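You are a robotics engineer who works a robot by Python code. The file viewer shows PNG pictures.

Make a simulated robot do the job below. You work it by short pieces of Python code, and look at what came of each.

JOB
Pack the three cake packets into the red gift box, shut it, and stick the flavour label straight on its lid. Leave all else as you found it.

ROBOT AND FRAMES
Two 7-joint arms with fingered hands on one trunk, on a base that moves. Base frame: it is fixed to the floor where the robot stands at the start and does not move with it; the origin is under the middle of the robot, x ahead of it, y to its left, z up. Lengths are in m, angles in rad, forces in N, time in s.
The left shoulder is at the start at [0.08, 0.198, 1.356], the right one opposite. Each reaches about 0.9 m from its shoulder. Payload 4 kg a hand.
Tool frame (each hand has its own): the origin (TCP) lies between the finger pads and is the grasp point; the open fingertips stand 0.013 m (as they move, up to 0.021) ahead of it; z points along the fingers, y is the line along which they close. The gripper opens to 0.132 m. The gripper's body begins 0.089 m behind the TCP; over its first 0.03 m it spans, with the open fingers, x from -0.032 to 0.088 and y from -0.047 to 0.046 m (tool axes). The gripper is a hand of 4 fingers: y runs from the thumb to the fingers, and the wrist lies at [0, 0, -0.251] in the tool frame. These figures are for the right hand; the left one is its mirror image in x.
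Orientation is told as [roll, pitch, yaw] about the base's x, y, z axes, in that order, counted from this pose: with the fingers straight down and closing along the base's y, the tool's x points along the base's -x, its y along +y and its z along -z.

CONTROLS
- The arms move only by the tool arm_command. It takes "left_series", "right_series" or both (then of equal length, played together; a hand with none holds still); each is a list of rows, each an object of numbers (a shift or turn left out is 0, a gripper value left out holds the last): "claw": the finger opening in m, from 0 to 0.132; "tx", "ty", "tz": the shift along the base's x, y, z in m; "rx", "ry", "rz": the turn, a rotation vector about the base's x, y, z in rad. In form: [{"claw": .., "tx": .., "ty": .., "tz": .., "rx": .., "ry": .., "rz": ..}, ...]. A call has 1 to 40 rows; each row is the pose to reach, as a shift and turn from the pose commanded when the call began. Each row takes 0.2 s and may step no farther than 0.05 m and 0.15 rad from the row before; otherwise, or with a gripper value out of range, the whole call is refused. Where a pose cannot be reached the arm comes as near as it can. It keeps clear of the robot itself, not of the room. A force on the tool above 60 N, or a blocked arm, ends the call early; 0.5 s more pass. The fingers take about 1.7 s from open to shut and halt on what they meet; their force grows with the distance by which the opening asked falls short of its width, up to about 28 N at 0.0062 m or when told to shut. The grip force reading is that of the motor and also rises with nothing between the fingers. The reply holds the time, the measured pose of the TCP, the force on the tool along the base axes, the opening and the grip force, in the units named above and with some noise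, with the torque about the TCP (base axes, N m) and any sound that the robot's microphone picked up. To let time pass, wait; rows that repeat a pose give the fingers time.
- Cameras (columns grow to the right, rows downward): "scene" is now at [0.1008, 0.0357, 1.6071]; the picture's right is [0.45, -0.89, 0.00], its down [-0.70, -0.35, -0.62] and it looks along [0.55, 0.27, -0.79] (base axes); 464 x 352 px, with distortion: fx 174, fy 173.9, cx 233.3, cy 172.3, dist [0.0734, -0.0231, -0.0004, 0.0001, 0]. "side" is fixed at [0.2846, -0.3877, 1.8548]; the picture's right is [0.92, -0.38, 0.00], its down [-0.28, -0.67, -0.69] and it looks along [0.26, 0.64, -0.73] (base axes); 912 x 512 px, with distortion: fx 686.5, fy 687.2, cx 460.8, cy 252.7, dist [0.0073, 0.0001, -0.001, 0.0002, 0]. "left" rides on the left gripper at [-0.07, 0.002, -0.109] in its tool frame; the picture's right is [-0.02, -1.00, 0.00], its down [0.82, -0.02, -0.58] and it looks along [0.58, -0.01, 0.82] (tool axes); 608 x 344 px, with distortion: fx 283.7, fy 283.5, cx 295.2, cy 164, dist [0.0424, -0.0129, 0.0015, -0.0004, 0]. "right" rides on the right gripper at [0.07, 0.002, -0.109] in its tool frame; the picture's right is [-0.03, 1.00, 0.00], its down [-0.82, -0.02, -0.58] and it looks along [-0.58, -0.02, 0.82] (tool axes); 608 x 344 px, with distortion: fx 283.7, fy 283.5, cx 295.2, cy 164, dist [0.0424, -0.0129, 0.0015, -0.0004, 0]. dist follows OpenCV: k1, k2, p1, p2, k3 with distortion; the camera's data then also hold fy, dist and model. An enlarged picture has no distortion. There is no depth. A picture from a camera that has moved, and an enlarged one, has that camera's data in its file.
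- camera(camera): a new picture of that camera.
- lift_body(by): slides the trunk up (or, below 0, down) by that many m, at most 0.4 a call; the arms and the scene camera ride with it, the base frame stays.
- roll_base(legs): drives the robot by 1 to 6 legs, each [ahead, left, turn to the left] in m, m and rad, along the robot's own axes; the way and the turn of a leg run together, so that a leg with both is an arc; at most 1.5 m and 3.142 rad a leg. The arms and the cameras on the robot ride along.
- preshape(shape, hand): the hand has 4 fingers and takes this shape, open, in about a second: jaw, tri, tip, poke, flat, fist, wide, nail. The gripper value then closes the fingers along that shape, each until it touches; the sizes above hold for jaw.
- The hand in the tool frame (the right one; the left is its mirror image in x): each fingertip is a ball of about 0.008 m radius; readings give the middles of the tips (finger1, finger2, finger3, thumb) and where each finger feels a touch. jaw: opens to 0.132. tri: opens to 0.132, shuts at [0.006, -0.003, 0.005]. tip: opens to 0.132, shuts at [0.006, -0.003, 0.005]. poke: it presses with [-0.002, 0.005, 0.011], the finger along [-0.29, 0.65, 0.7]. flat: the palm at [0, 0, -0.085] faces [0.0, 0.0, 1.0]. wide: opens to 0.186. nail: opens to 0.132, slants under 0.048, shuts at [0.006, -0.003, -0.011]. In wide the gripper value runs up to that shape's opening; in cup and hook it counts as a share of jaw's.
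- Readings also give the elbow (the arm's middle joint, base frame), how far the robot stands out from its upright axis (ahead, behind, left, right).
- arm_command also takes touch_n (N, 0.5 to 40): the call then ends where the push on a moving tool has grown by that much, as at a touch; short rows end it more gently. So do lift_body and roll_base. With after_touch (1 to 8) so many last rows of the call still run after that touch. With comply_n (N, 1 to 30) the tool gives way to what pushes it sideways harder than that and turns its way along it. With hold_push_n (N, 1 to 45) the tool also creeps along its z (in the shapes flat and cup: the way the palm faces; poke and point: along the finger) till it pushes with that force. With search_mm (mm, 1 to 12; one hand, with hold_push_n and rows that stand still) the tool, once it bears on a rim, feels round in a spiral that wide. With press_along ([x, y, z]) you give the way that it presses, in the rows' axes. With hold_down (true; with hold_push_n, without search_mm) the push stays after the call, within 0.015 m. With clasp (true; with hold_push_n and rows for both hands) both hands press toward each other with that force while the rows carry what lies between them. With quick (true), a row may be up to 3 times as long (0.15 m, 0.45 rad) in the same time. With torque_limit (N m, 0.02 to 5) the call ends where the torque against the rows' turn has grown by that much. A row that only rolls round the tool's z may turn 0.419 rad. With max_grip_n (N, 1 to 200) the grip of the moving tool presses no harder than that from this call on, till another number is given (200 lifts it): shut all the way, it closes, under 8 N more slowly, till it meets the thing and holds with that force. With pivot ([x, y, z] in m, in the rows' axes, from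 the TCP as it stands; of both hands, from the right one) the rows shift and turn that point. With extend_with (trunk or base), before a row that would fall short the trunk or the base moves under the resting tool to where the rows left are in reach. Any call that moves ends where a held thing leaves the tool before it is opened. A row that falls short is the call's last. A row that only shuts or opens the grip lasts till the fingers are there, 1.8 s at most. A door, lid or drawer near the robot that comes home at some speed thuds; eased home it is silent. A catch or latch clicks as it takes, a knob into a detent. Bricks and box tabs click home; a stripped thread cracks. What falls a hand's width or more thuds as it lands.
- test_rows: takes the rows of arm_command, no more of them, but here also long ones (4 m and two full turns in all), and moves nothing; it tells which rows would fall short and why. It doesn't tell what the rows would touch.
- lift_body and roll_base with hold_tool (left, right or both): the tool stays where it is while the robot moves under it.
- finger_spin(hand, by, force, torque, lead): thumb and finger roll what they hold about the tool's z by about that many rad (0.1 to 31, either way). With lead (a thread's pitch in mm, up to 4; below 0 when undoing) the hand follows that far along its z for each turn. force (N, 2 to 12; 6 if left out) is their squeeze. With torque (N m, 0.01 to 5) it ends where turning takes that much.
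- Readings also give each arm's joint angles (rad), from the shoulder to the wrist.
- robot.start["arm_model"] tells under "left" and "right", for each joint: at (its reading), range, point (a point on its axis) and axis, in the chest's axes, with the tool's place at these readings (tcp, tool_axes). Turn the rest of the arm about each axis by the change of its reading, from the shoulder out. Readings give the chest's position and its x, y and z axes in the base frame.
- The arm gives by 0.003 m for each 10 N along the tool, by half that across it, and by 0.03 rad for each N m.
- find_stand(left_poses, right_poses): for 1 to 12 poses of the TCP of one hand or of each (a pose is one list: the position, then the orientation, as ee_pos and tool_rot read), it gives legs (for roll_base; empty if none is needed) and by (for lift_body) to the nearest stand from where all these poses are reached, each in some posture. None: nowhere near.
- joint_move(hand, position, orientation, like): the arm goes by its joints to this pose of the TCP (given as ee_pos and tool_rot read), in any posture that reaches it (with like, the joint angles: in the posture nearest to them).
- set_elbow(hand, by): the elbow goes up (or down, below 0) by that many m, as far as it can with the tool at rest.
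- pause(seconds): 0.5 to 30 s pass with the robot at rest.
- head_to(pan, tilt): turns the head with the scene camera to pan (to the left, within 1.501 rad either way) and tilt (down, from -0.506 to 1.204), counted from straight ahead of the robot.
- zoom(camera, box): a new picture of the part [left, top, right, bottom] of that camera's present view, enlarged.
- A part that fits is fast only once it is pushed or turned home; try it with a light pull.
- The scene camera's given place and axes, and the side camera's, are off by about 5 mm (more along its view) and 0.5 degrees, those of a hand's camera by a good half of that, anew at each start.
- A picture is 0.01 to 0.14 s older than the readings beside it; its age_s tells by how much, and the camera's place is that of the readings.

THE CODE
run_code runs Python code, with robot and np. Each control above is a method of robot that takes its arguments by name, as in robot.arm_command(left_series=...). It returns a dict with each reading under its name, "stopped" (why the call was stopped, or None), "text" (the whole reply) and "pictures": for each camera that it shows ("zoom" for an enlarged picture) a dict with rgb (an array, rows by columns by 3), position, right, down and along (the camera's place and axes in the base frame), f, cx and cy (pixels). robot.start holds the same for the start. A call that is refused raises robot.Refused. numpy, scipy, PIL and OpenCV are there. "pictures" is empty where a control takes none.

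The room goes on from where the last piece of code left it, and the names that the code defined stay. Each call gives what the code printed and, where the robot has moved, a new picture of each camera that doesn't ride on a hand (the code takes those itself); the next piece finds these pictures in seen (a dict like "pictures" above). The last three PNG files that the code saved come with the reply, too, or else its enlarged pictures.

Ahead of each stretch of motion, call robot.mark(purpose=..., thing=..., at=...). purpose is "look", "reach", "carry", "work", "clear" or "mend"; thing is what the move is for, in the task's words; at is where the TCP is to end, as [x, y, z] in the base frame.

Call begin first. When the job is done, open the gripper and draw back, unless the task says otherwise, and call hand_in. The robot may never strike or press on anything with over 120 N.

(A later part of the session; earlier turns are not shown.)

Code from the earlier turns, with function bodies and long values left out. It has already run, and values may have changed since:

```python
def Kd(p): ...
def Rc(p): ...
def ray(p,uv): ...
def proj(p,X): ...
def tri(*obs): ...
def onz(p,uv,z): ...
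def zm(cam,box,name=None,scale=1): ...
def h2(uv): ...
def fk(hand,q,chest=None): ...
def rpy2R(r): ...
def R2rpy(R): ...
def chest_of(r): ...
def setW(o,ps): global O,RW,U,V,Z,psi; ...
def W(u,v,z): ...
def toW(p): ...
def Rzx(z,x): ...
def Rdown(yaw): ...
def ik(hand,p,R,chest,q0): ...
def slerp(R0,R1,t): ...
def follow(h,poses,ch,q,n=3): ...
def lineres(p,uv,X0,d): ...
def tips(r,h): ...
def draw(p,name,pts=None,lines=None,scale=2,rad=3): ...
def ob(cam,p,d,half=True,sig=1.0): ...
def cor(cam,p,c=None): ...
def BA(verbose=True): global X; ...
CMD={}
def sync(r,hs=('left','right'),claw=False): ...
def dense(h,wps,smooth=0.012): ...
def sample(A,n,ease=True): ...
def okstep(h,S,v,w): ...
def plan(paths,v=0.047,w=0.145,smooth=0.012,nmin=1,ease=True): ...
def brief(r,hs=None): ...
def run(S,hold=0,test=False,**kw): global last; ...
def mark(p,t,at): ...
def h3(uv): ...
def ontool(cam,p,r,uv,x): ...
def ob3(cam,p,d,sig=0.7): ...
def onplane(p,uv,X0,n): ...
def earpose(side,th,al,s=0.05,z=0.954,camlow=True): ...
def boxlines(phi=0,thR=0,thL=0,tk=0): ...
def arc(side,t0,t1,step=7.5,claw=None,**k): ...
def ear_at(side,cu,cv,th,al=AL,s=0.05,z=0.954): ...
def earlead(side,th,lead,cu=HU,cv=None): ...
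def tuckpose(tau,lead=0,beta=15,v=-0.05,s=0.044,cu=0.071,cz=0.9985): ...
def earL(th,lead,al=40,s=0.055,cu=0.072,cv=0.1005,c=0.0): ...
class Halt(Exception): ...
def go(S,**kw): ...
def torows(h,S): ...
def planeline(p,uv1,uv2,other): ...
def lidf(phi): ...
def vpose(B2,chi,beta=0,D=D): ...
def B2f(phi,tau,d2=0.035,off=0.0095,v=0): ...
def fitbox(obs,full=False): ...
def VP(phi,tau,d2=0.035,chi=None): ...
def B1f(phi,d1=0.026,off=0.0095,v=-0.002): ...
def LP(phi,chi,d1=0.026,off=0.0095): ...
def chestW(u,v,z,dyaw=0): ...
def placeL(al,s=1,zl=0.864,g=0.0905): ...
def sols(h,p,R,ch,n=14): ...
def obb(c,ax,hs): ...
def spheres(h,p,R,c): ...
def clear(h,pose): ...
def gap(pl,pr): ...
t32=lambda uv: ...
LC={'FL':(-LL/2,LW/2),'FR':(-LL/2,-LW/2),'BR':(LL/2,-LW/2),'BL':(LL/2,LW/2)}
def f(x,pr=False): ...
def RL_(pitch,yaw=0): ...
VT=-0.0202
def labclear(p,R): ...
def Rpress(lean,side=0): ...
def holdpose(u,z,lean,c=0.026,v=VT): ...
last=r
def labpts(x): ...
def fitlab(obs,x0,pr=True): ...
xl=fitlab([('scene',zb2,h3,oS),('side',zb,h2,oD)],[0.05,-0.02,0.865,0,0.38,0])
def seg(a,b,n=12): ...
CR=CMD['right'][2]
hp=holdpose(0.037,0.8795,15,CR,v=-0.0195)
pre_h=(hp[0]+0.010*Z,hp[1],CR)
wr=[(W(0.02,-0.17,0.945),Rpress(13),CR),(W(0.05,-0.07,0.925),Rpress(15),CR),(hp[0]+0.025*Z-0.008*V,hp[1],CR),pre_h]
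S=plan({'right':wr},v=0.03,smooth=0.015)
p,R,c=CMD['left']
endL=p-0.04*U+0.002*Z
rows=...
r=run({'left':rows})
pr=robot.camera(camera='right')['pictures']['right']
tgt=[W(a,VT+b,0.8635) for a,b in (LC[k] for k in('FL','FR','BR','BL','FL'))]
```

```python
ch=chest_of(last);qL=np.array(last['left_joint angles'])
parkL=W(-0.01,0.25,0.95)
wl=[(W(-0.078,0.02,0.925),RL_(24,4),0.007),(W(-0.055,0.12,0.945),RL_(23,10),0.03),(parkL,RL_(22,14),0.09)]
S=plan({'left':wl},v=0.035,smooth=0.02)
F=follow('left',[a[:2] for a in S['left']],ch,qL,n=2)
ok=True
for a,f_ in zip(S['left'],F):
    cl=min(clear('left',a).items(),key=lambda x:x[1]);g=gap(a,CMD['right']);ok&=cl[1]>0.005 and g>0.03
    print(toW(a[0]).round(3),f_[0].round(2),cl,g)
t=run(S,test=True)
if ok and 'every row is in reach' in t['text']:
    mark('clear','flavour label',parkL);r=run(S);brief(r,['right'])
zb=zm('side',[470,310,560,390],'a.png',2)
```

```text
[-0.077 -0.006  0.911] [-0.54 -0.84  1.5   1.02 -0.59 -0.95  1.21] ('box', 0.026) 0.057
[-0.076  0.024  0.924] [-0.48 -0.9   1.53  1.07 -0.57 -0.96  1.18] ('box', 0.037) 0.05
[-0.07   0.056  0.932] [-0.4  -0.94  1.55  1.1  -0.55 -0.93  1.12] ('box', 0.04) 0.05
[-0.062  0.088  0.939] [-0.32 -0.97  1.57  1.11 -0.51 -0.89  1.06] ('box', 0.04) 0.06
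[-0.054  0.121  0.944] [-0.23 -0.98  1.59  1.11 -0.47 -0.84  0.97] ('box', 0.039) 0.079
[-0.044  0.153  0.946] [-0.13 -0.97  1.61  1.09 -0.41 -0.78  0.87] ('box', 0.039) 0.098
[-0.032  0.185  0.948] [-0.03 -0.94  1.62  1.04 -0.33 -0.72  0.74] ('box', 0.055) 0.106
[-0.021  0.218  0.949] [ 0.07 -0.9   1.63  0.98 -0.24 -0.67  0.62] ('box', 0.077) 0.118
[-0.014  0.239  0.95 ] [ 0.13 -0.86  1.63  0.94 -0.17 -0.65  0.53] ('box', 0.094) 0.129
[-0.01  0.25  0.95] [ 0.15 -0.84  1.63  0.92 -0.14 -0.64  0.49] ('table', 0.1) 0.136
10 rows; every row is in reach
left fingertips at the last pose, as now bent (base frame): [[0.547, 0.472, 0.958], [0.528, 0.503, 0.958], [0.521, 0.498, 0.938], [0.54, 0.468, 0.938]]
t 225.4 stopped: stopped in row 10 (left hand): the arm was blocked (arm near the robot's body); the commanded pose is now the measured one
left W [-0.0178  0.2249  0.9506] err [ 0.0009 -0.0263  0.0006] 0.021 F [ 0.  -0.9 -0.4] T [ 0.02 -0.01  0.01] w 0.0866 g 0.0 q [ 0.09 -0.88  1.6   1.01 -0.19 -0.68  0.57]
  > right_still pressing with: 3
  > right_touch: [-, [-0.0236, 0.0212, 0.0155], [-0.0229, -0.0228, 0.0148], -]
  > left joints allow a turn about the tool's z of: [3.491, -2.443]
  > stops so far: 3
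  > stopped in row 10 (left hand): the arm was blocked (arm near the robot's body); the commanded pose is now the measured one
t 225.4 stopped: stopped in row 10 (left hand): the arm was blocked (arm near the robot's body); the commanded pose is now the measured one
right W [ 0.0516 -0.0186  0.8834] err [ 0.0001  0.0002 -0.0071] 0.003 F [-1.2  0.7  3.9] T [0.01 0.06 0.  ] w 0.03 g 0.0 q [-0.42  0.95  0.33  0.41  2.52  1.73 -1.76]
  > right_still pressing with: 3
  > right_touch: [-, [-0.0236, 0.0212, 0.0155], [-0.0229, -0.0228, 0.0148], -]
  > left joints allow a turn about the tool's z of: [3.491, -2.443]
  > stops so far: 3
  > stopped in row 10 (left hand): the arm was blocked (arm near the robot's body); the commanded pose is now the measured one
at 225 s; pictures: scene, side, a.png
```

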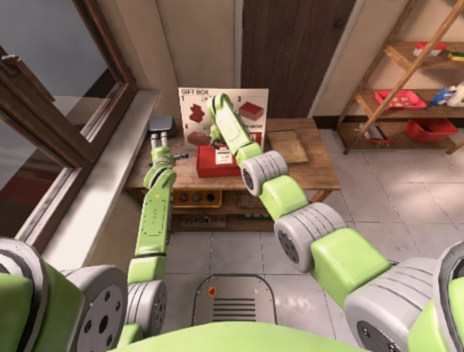

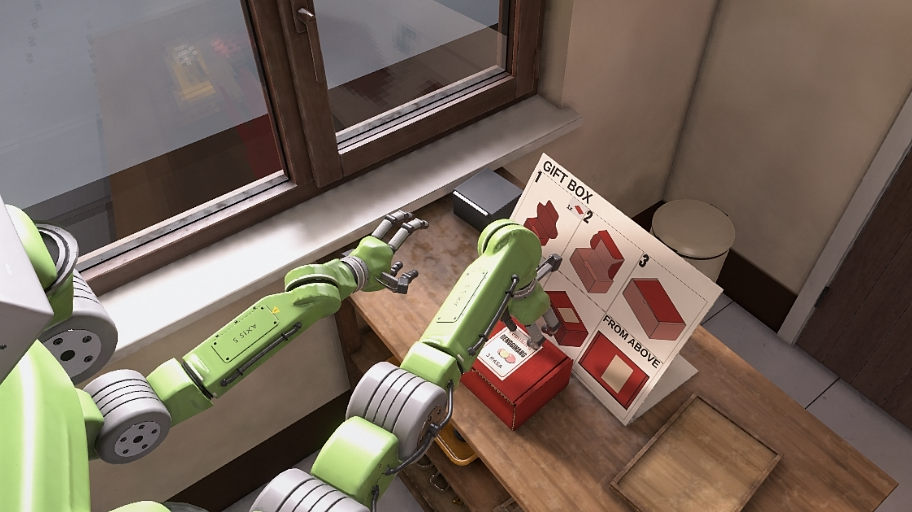

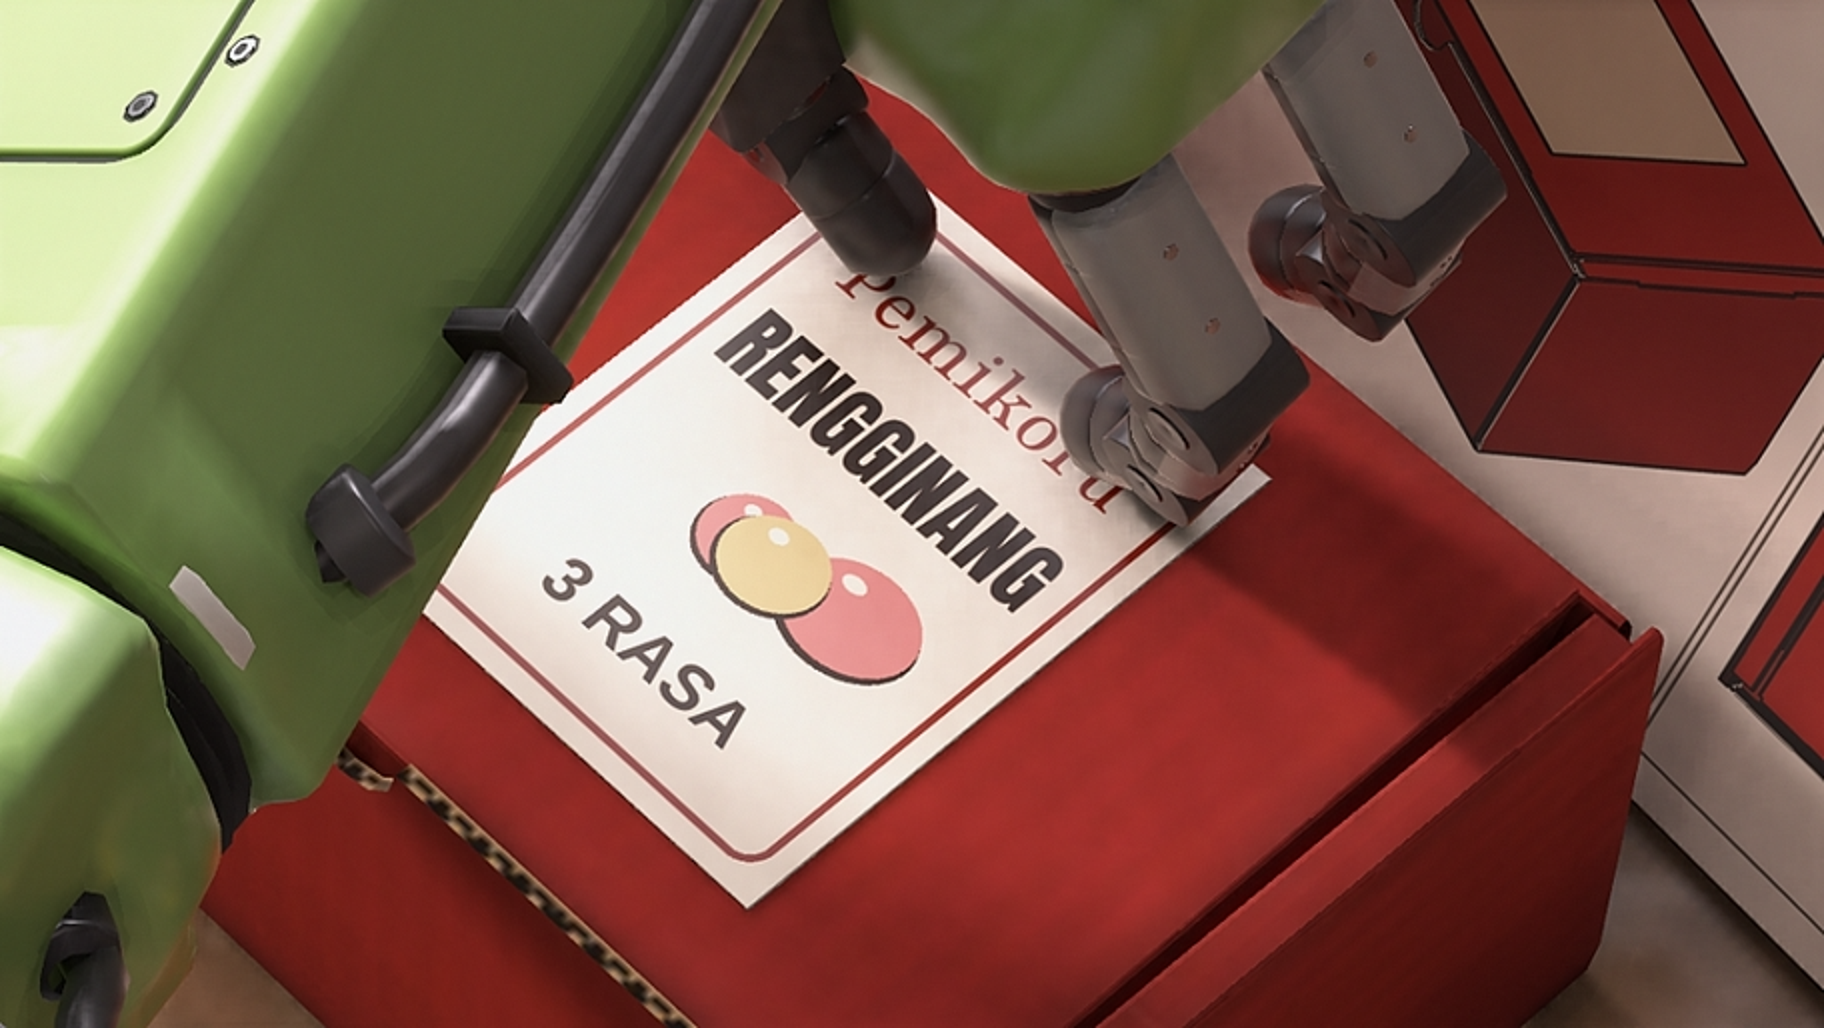

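```python
q=cor('side',zb)
fr=toW(onz(q,h2((750,908)),0.8625));br=toW(onz(q,h2((1271,479)),0.8648));bb=toW(onz(q,h2((1661,630)),0.8645));print(fr,br,bb,np.degrees(np.arctan2(br[1]-fr[1],br[0]-fr[0])))
sync(last)
p,R,c=CMD['right']
mark('work','flavour label',p)
r=run({'right':[(p,R,c)]*9},hold_push_n=12,press_along=[0,0,-1])
print([toW(t) for t in tips(r,'right')],r['chest position'])
zb=zm('side',[470,310,560,390],'a.png',2)
ch=chest_of(last);qR=np.array(last['right_joint angles'])
P2=W(-0.018,-0.0195,0.8625+0.014);R2=Rpress(1.0)
print(follow('right',[(P2+0.01*Z,R2),(P2,R2)],ch,qR))
```

```text
[-0.0501 -0.0576  0.8625] [ 0.0497 -0.0574  0.8648] [ 0.0708 -0.1096  0.8645] 0.13515317198244564
t 227.4 stopped: None
right W [ 0.0525 -0.0182  0.8826] err [ 0.0007  0.0007 -0.0008] 0.002 F [-2.3  0.2 10.9] T [-0.1   0.28  0.04] w 0.0307 g 0.0 q [-0.42  0.96  0.31  0.4   2.53  1.72 -1.75]
  > left_mean force: [0.01, -0.02, -0.04]
  > right_mean force: [-0.95, -0.26, 10.68]
  > right_touch: [-, [-0.0232, 0.0223, 0.0143], [-0.0229, -0.0238, 0.0138], -]
  > right joints allow a turn about the tool's z of: [4.712, -1.222]
  > stops so far: 3
[array([ 0.0709, -0.0414,  0.8824]), array([ 0.0368, -0.0411,  0.8736]), array([0.0364, 0.0053, 0.8731]), array([0.072 , 0.0046, 0.8822])] [0.0071, 0.0137, 1.2403]
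[(array([-0.4235,  0.8665,  0.5252,  0.2975,  2.4413,  2.06  , -1.922 ]), np.float64(4.415825977791194e-05), np.float64(5.71224267311035e-05)), (array([-0.4235,  0.8661,  0.4997,  0.3055,  2.4561,  2.0333, -1.9071]), np.float64(4.509281664703891e-06), np.float64(4.509281664703891e-06))]
at 227 s; pictures: scene, side, a.png
```

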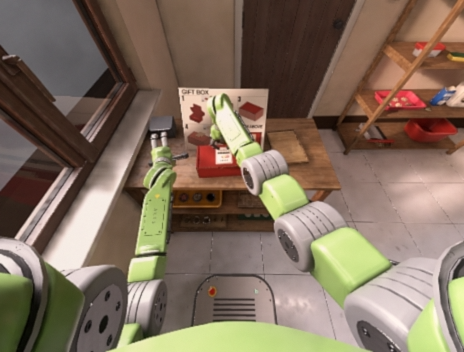

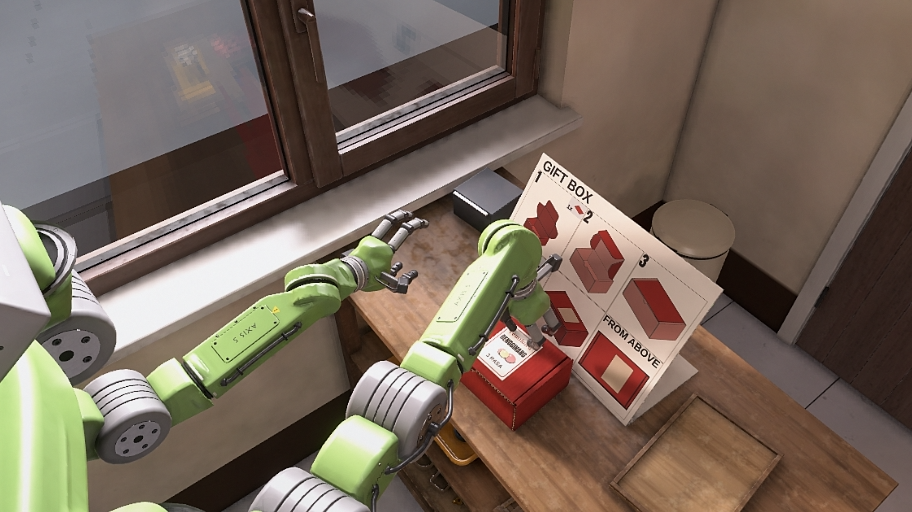

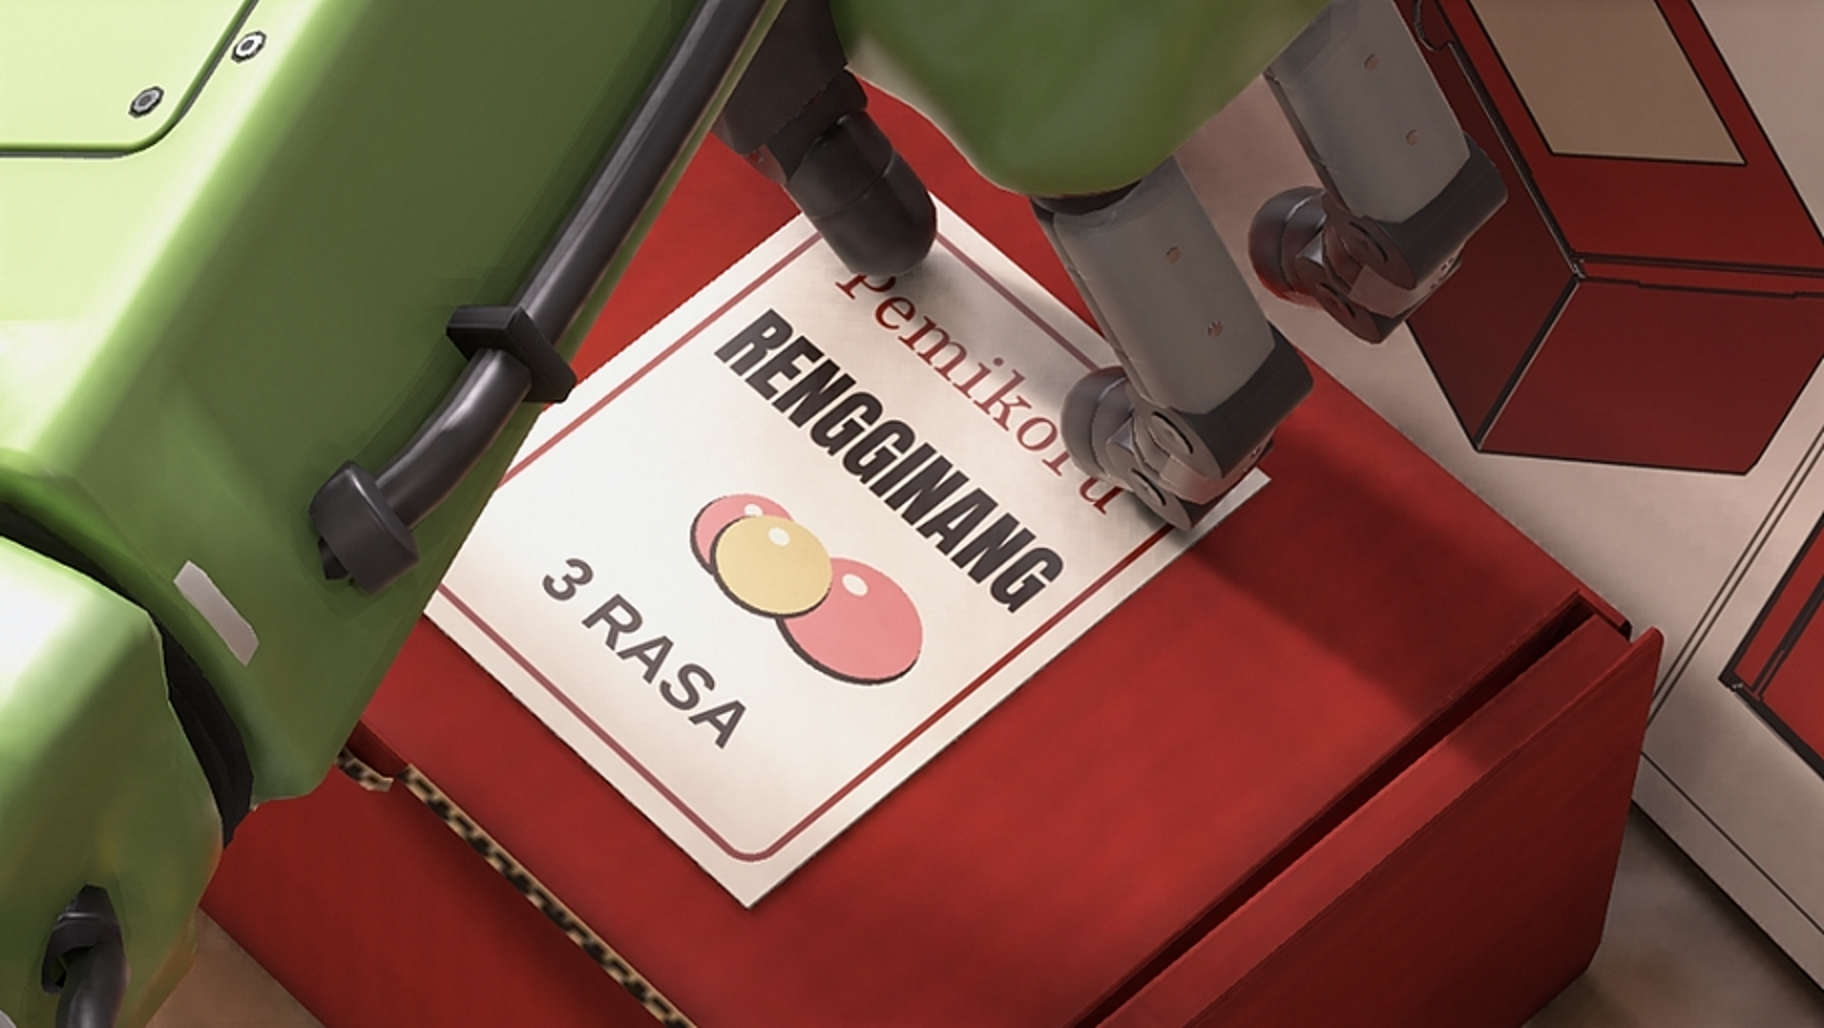

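```python
p,R,c=CMD['right'];pl_,Rl_,cl_=CMD['left']
R2=Rpress(2.0);P2=W(-0.018,-0.0195,0.877)
mark('work','flavour label',P2)
S=plan({'right':[(p+0.016*Z,R,c),(P2+0.018*Z,R2,c),(P2+0.003*Z,R2,c)],'left':[(pl_+0.04*U+0.01*V,Rl_,0.09)]},v=0.018,smooth=0.005)
print([round(min(toW(a[0]+a[1]@np.array([x,0,.005]))[2] for x in(-.018,.018)),4) for a in S['right']])
r=go(S)
p,R,c=CMD['right']
r=run({'right':[(p,R,c)]*12},hold_push_n=15,press_along=[0,0,-1])
print([toW(t) for t in tips(r,'right')])
zb=zm('side',[470,310,560,390],'a.png',2)
pr=robot.camera(camera='right')['pictures']['right']
draw(cor('right',pr),'b.png',lines=[tgt,boxlines()[4]])
```

```text
[np.float64(0.8804), np.float64(0.889), np.float64(0.8892), np.float64(0.8892), np.float64(0.8893), np.float64(0.8876), np.float64(0.8794), np.float64(0.8744)]
t 229.4 stopped: None
right W [-0.0182 -0.0192  0.8762] err [-0.0003  0.0002 -0.0038] 0.01 F [-0.7 -0.7  6.5] T [-0.01  0.16  0.  ] w 0.0305 g 0.0 q [-0.43  0.79  0.55  0.37  2.44  2.05 -1.92]
left W [0.0222 0.2335 0.9498] err [ 0.0004 -0.0013 -0.0008] 0.0 F [0.2 0.  0. ] T [-0.01 -0.01  0.06] w 0.0899 g 0.1 q [ 0.11 -0.67  1.55  0.85 -0.15 -0.68  0.52]
  > right_touch: [-, [-0.0202, 0.0234, 0.0154], [-0.0196, -0.0222, 0.0152], -]
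  > left joints allow a turn about the tool's z of: [3.491, -2.443]
  > right joints allow a turn about the tool's z of: [5.061, -1.047]
  > stops so far: 3
t 232.2 stopped: None
right W [-0.0181 -0.0188  0.8756] err [-0.0003  0.0006 -0.0044] 0.012 F [-2.4 -2.3 14.4] T [-0.18  0.23  0.01] w 0.0302 g 0.2 q [-0.43  0.81  0.53  0.36  2.44  2.04 -1.91]
  > left_mean force: [0.22, 0.16, 0.01]
  > right_mean force: [-2.04, -2.47, 14.09]
  > right_touch: [[0.0171, 0.0213, 0.0155], [-0.0202, 0.023, 0.0139], [-0.0206, -0.0235, 0.0143], -]
  > right joints allow a turn about the tool's z of: [4.887, -1.047]
  > stops so far: 3
[array([-0.    , -0.042 ,  0.8716]), array([-0.0356, -0.0418,  0.8696]), array([-0.036 ,  0.0046,  0.8696]), array([0.0007, 0.0041, 0.871 ])]
at 232 s; pictures: scene, side, a.png, b.png
```

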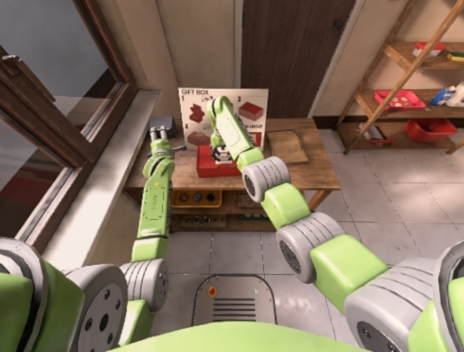

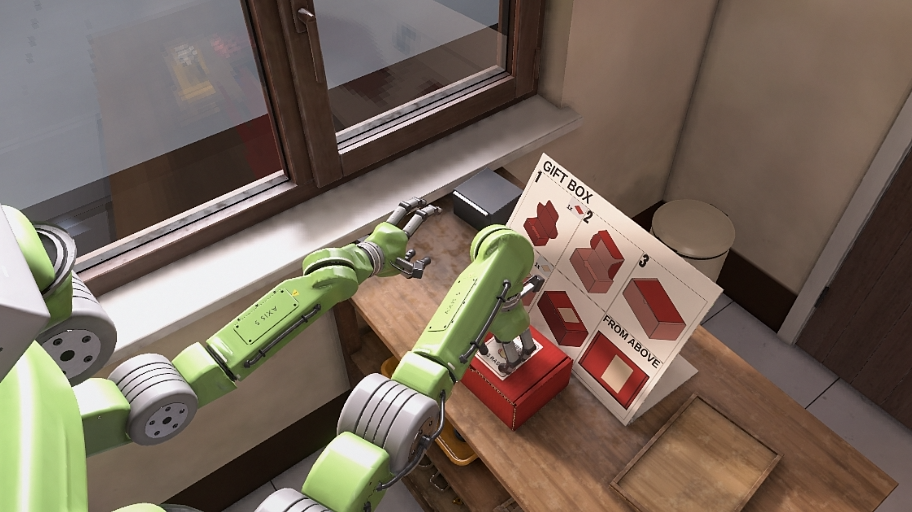

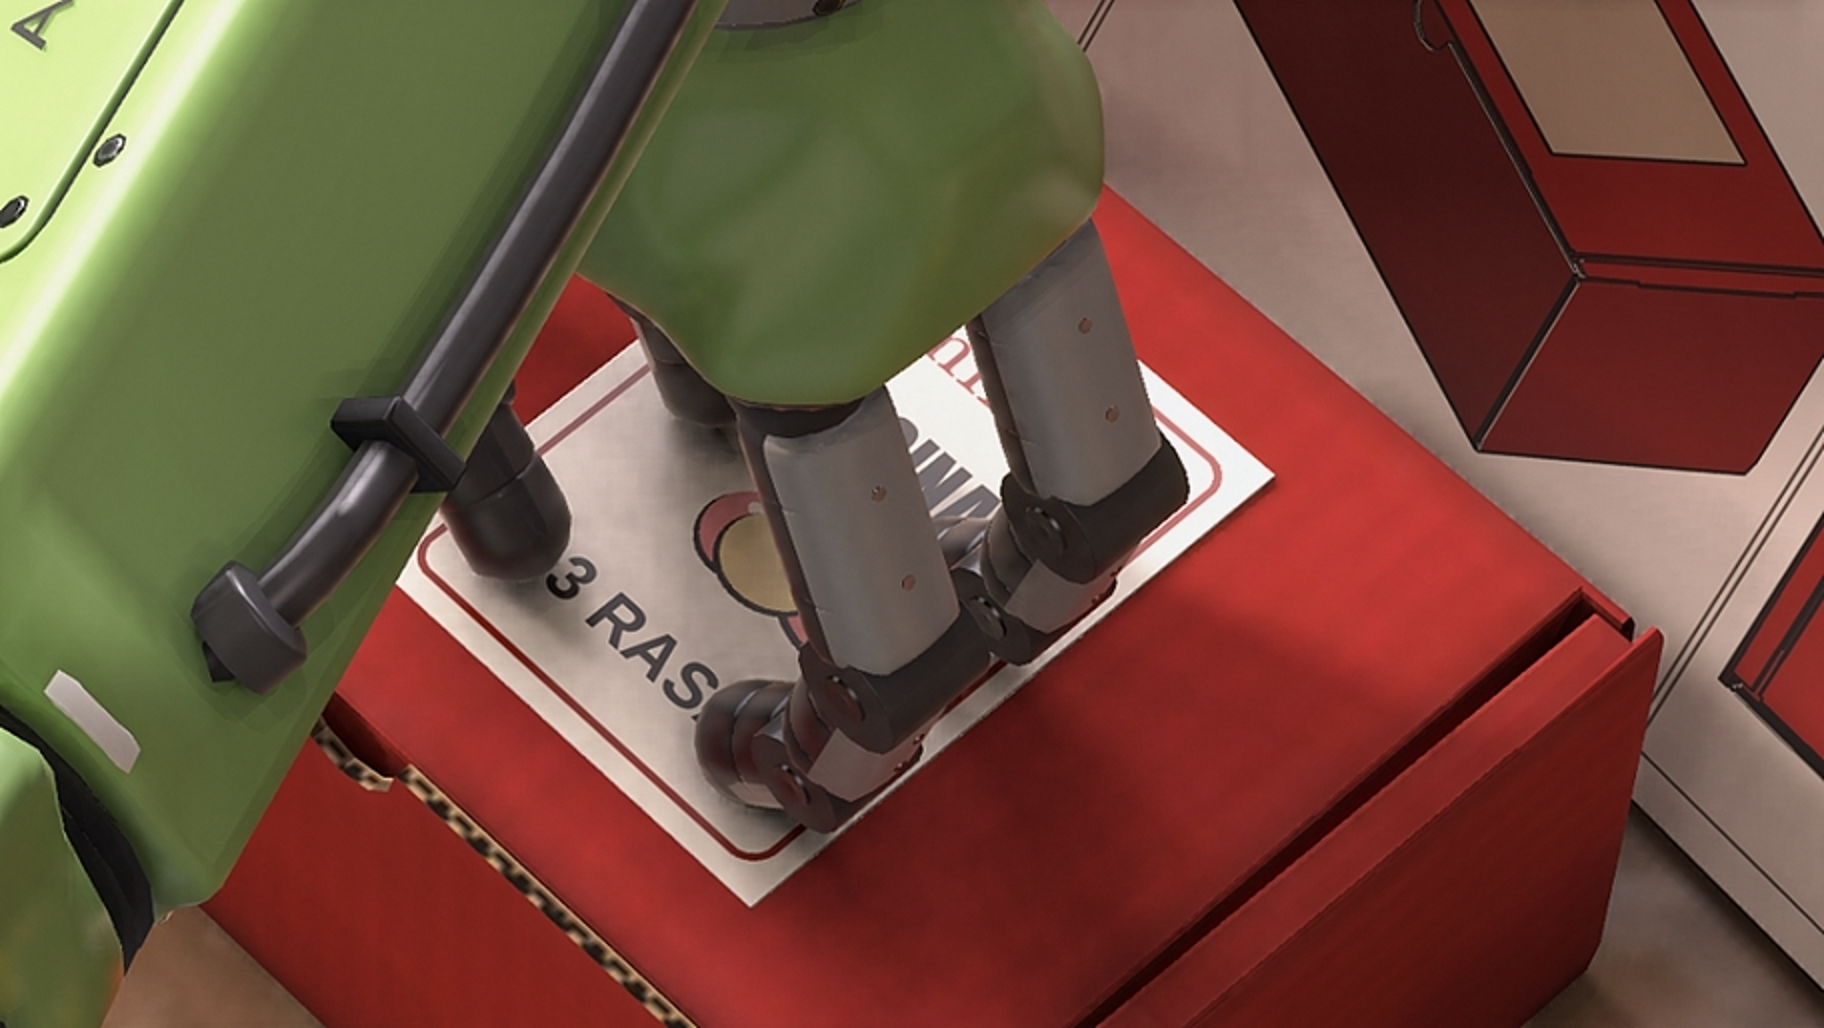

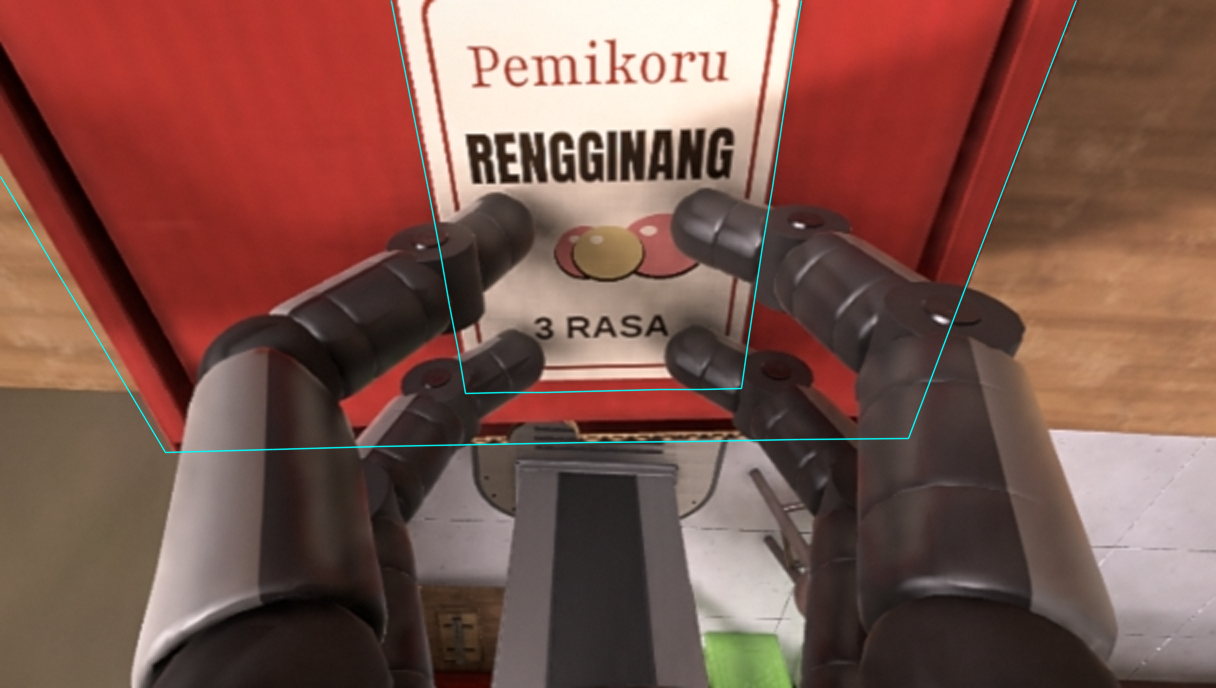

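```python
p,R,c=CMD['right']
zb0=zb
mark('work','flavour label',p-0.005*V)
rows=[(p,R,c)]*7+[(p-V*d,R,c) for d in (0.001,0.002,0.003,0.004,0.005,0.005)]
r=run({'right':rows},hold_push_n=1.5,press_along=[0,0,-1])
print([toW(t) for t in tips(r,'right')])
zb=zm('side',[470,310,560,390],'a.png',2)
pr=robot.camera(camera='right')['pictures']['right']
draw(cor('right',pr),'b.png',lines=[tgt,boxlines()[4]])
```

```text
t 235.2 stopped: None
right W [-0.0183 -0.0239  0.8741] err [-0.0001 -0.0002 -0.0015] 0.005 F [ 0.2 -0.4  0.4] T [-0.05 -0.03 -0.02] w 0.0305 g 0.0 q [-0.42  0.78  0.57  0.37  2.43  2.07 -1.93]
  > right_touch: [[0.0138, 0.0229, 0.0144], [-0.0207, 0.0217, 0.0142], -, -]
  > right joints allow a turn about the tool's z of: [5.061, -1.047]
  > stops so far: 3
[array([-0.0002, -0.047 ,  0.8701]), array([-0.0357, -0.047 ,  0.8682]), array([-0.0362, -0.0006,  0.8681]), array([ 0.0004, -0.0009,  0.8694])]
at 235 s; pictures: scene, side, a.png, b.png
```

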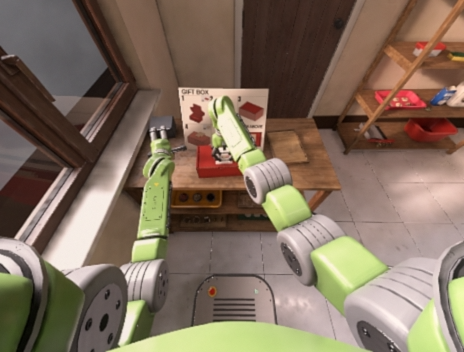

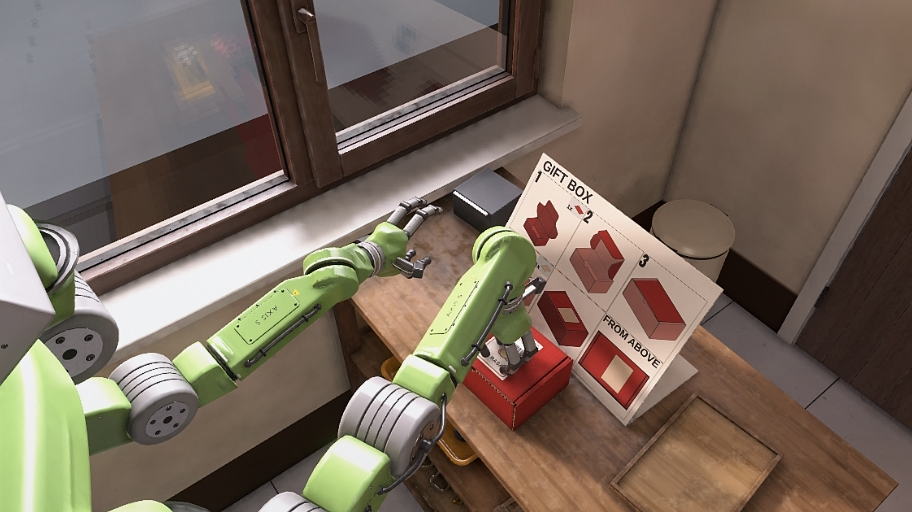

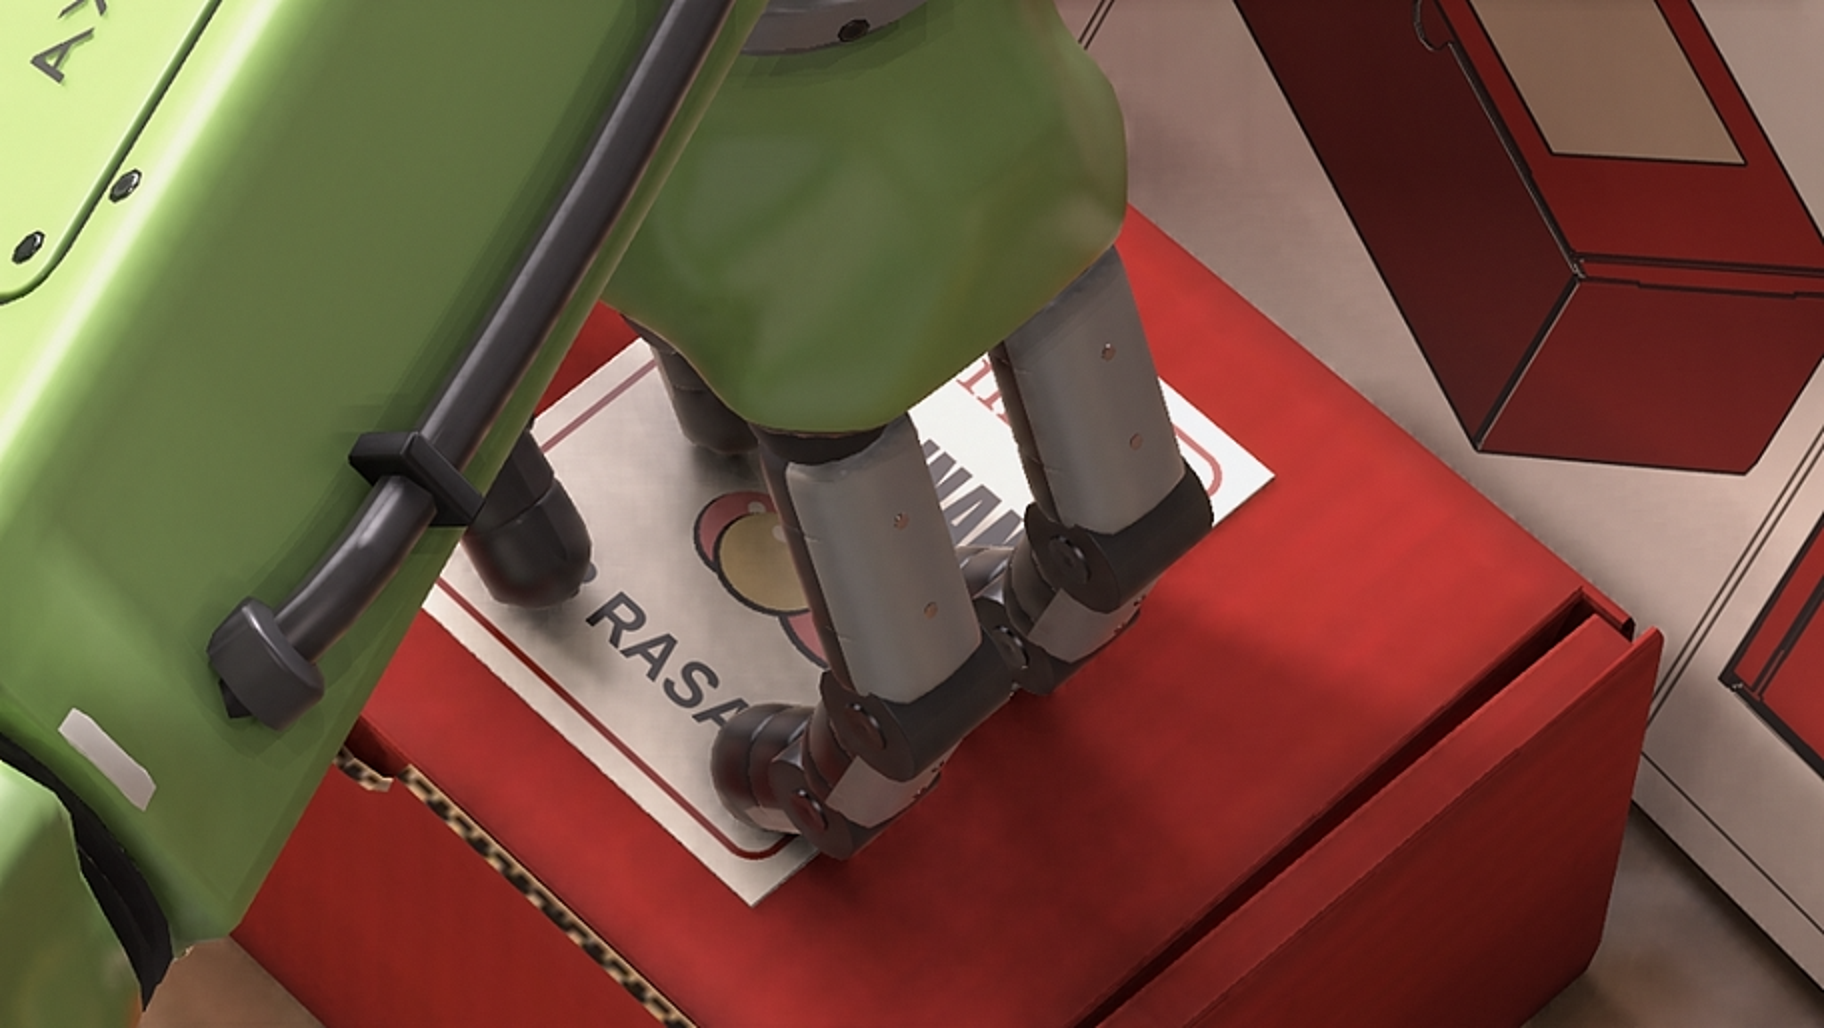

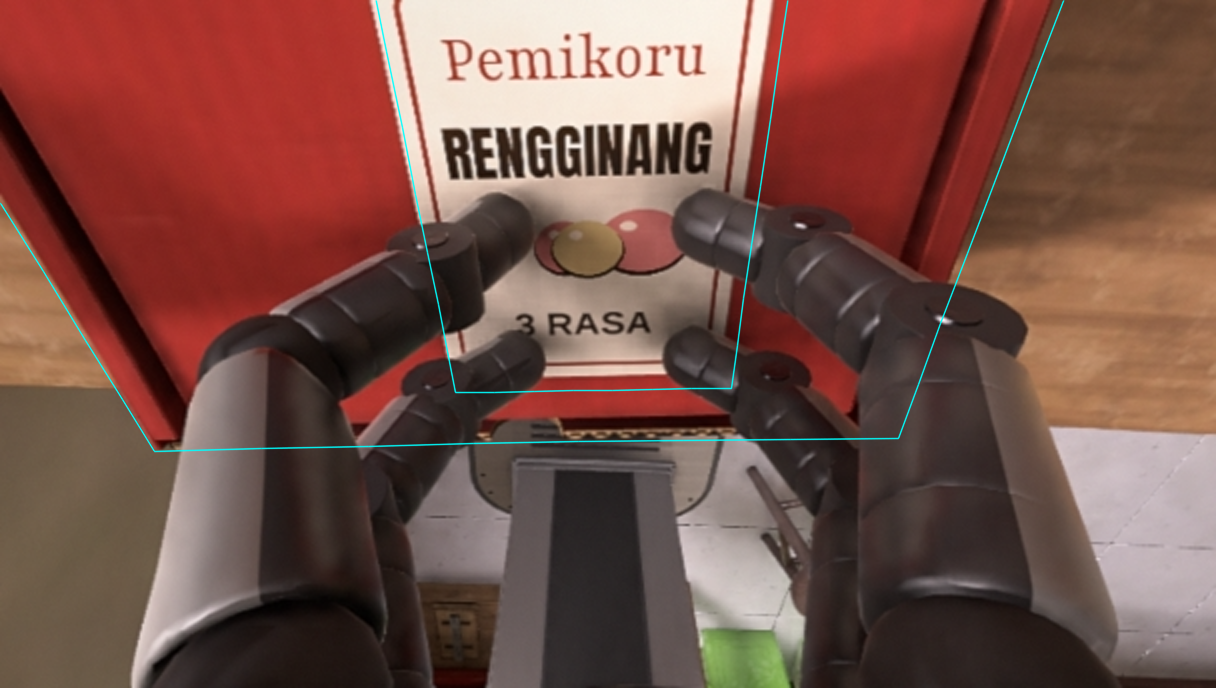

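```python
r=robot.pause(seconds=0.6);last=r;brief(r,['right']);print(r['right_fingertips'],[toW(t) for t in tips(r,'right')])
z1=zm('side',[485,352,525,382],'a.png',1)
z2=zm('right',[200,130,410,249],'b.png',2)
z3=zm('scene',[195,140,250,182],'c.png',2)
```

```text
t 235.8 stopped: None
right W [-0.0182 -0.0237  0.8744] err [0.     0.0002 0.0003] 0.007 F [ 0.  -0.2  0.7] T [ 0.02 -0.01  0.02] w 0.03 g 0.1 q [-0.42  0.78  0.57  0.37  2.43  2.07 -1.93]
  > left_mean force: [0.27, 0.19, -0.21]
  > right_mean force: [-0.28, 0.18, 1.67]
  > right_touch: [-, -, [-0.0197, -0.0221, 0.0151], -]
  > stops so far: 3
[[0.0178, 0.0232, 0.0049], [-0.0178, 0.023, 0.0052], [-0.0181, -0.0234, 0.0051], [0.0186, -0.0229, 0.0054]] [array([-0.0002, -0.0469,  0.8702]), array([-0.0357, -0.0468,  0.8686]), array([-0.0362, -0.0004,  0.8686]), array([ 0.0005, -0.0008,  0.8697])]
at 236 s; pictures: scene, side, a.png, b.png, c.png
```

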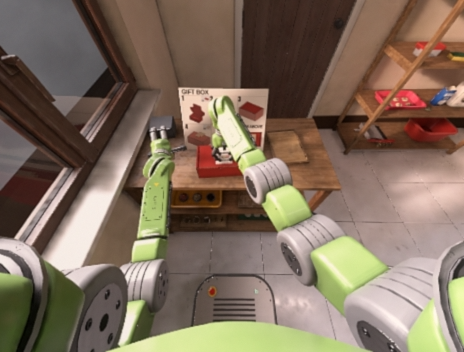

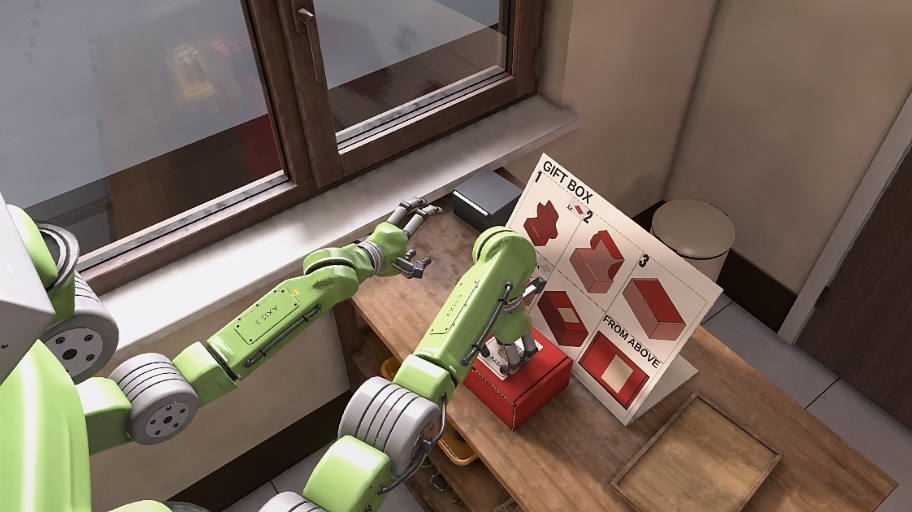

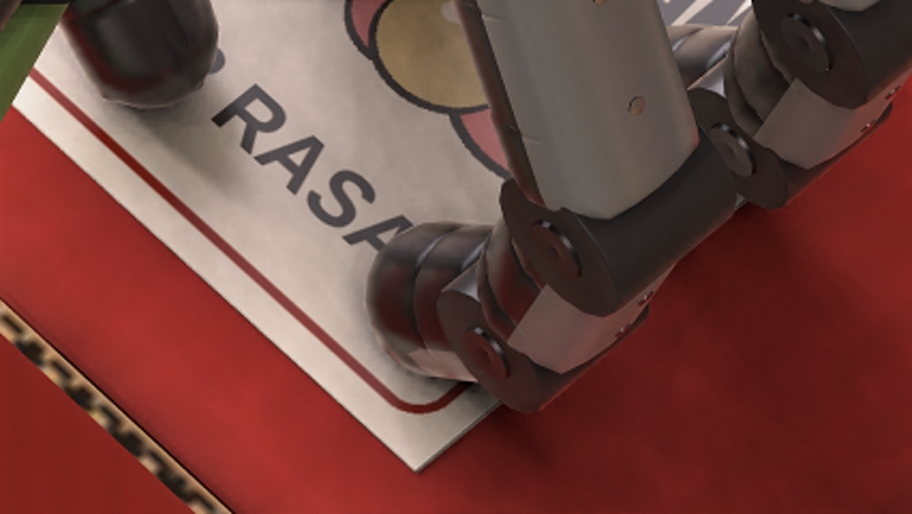

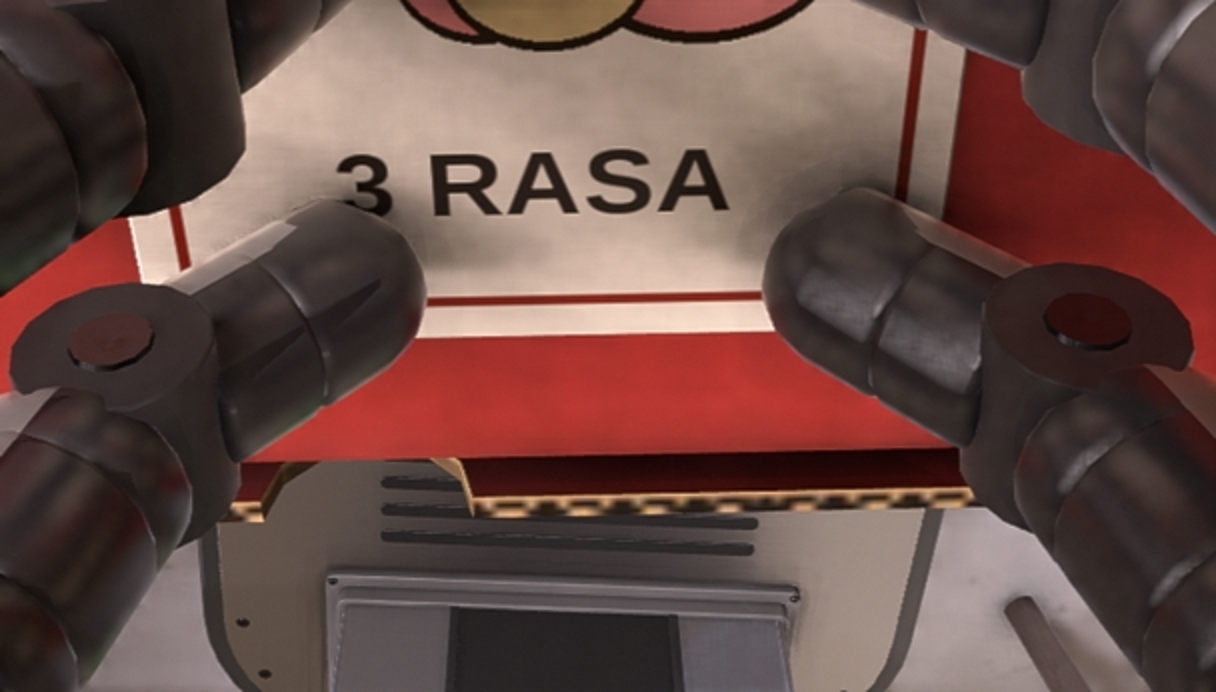

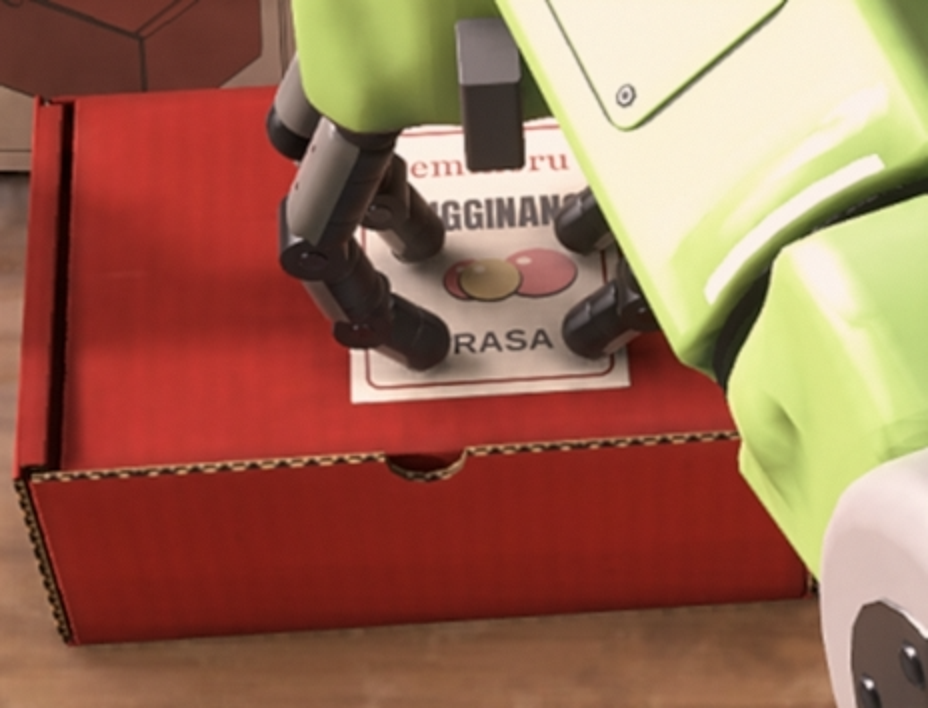

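```python
sync(last,['right']);p,R,c=CMD['right']
parkR=W(-0.09,-0.27,0.99)
mark('clear','gift box',parkR)
S=plan({'right':[(p+0.045*Z,R,c),(W(-0.045,-0.12,0.97),Rpress(6),0.06),(parkR,Rpress(10),0.10)]},v=0.04,smooth=0.015)
print(min(min(clear('right',a).values()) for a in S['right']))
r=go(S)
z1=zm('side',[420,280,590,430],'a.png',1)
z2=zm('scene',[192,138,256,186],'b.png',3)
z3=zm('scene',[120,80,350,230],'c.png',3)
```

```text
0.013
t 238.5 stopped: None
right W [-0.0895 -0.2701  0.9932] err [0.0005 0.0001 0.0032] 0.006 F [ 0.1 -0.3 -0.6] T [-0.02  0.02 -0.02] w 0.0981 g 0.1 q [ 0.02  0.07  1.57  0.46  2.21  2.46 -2.63]
  > right joints allow a turn about the tool's z of: [5.934, -0.349]
  > stops so far: 3
at 239 s; pictures: scene, side, a.png, b.png, c.png
```

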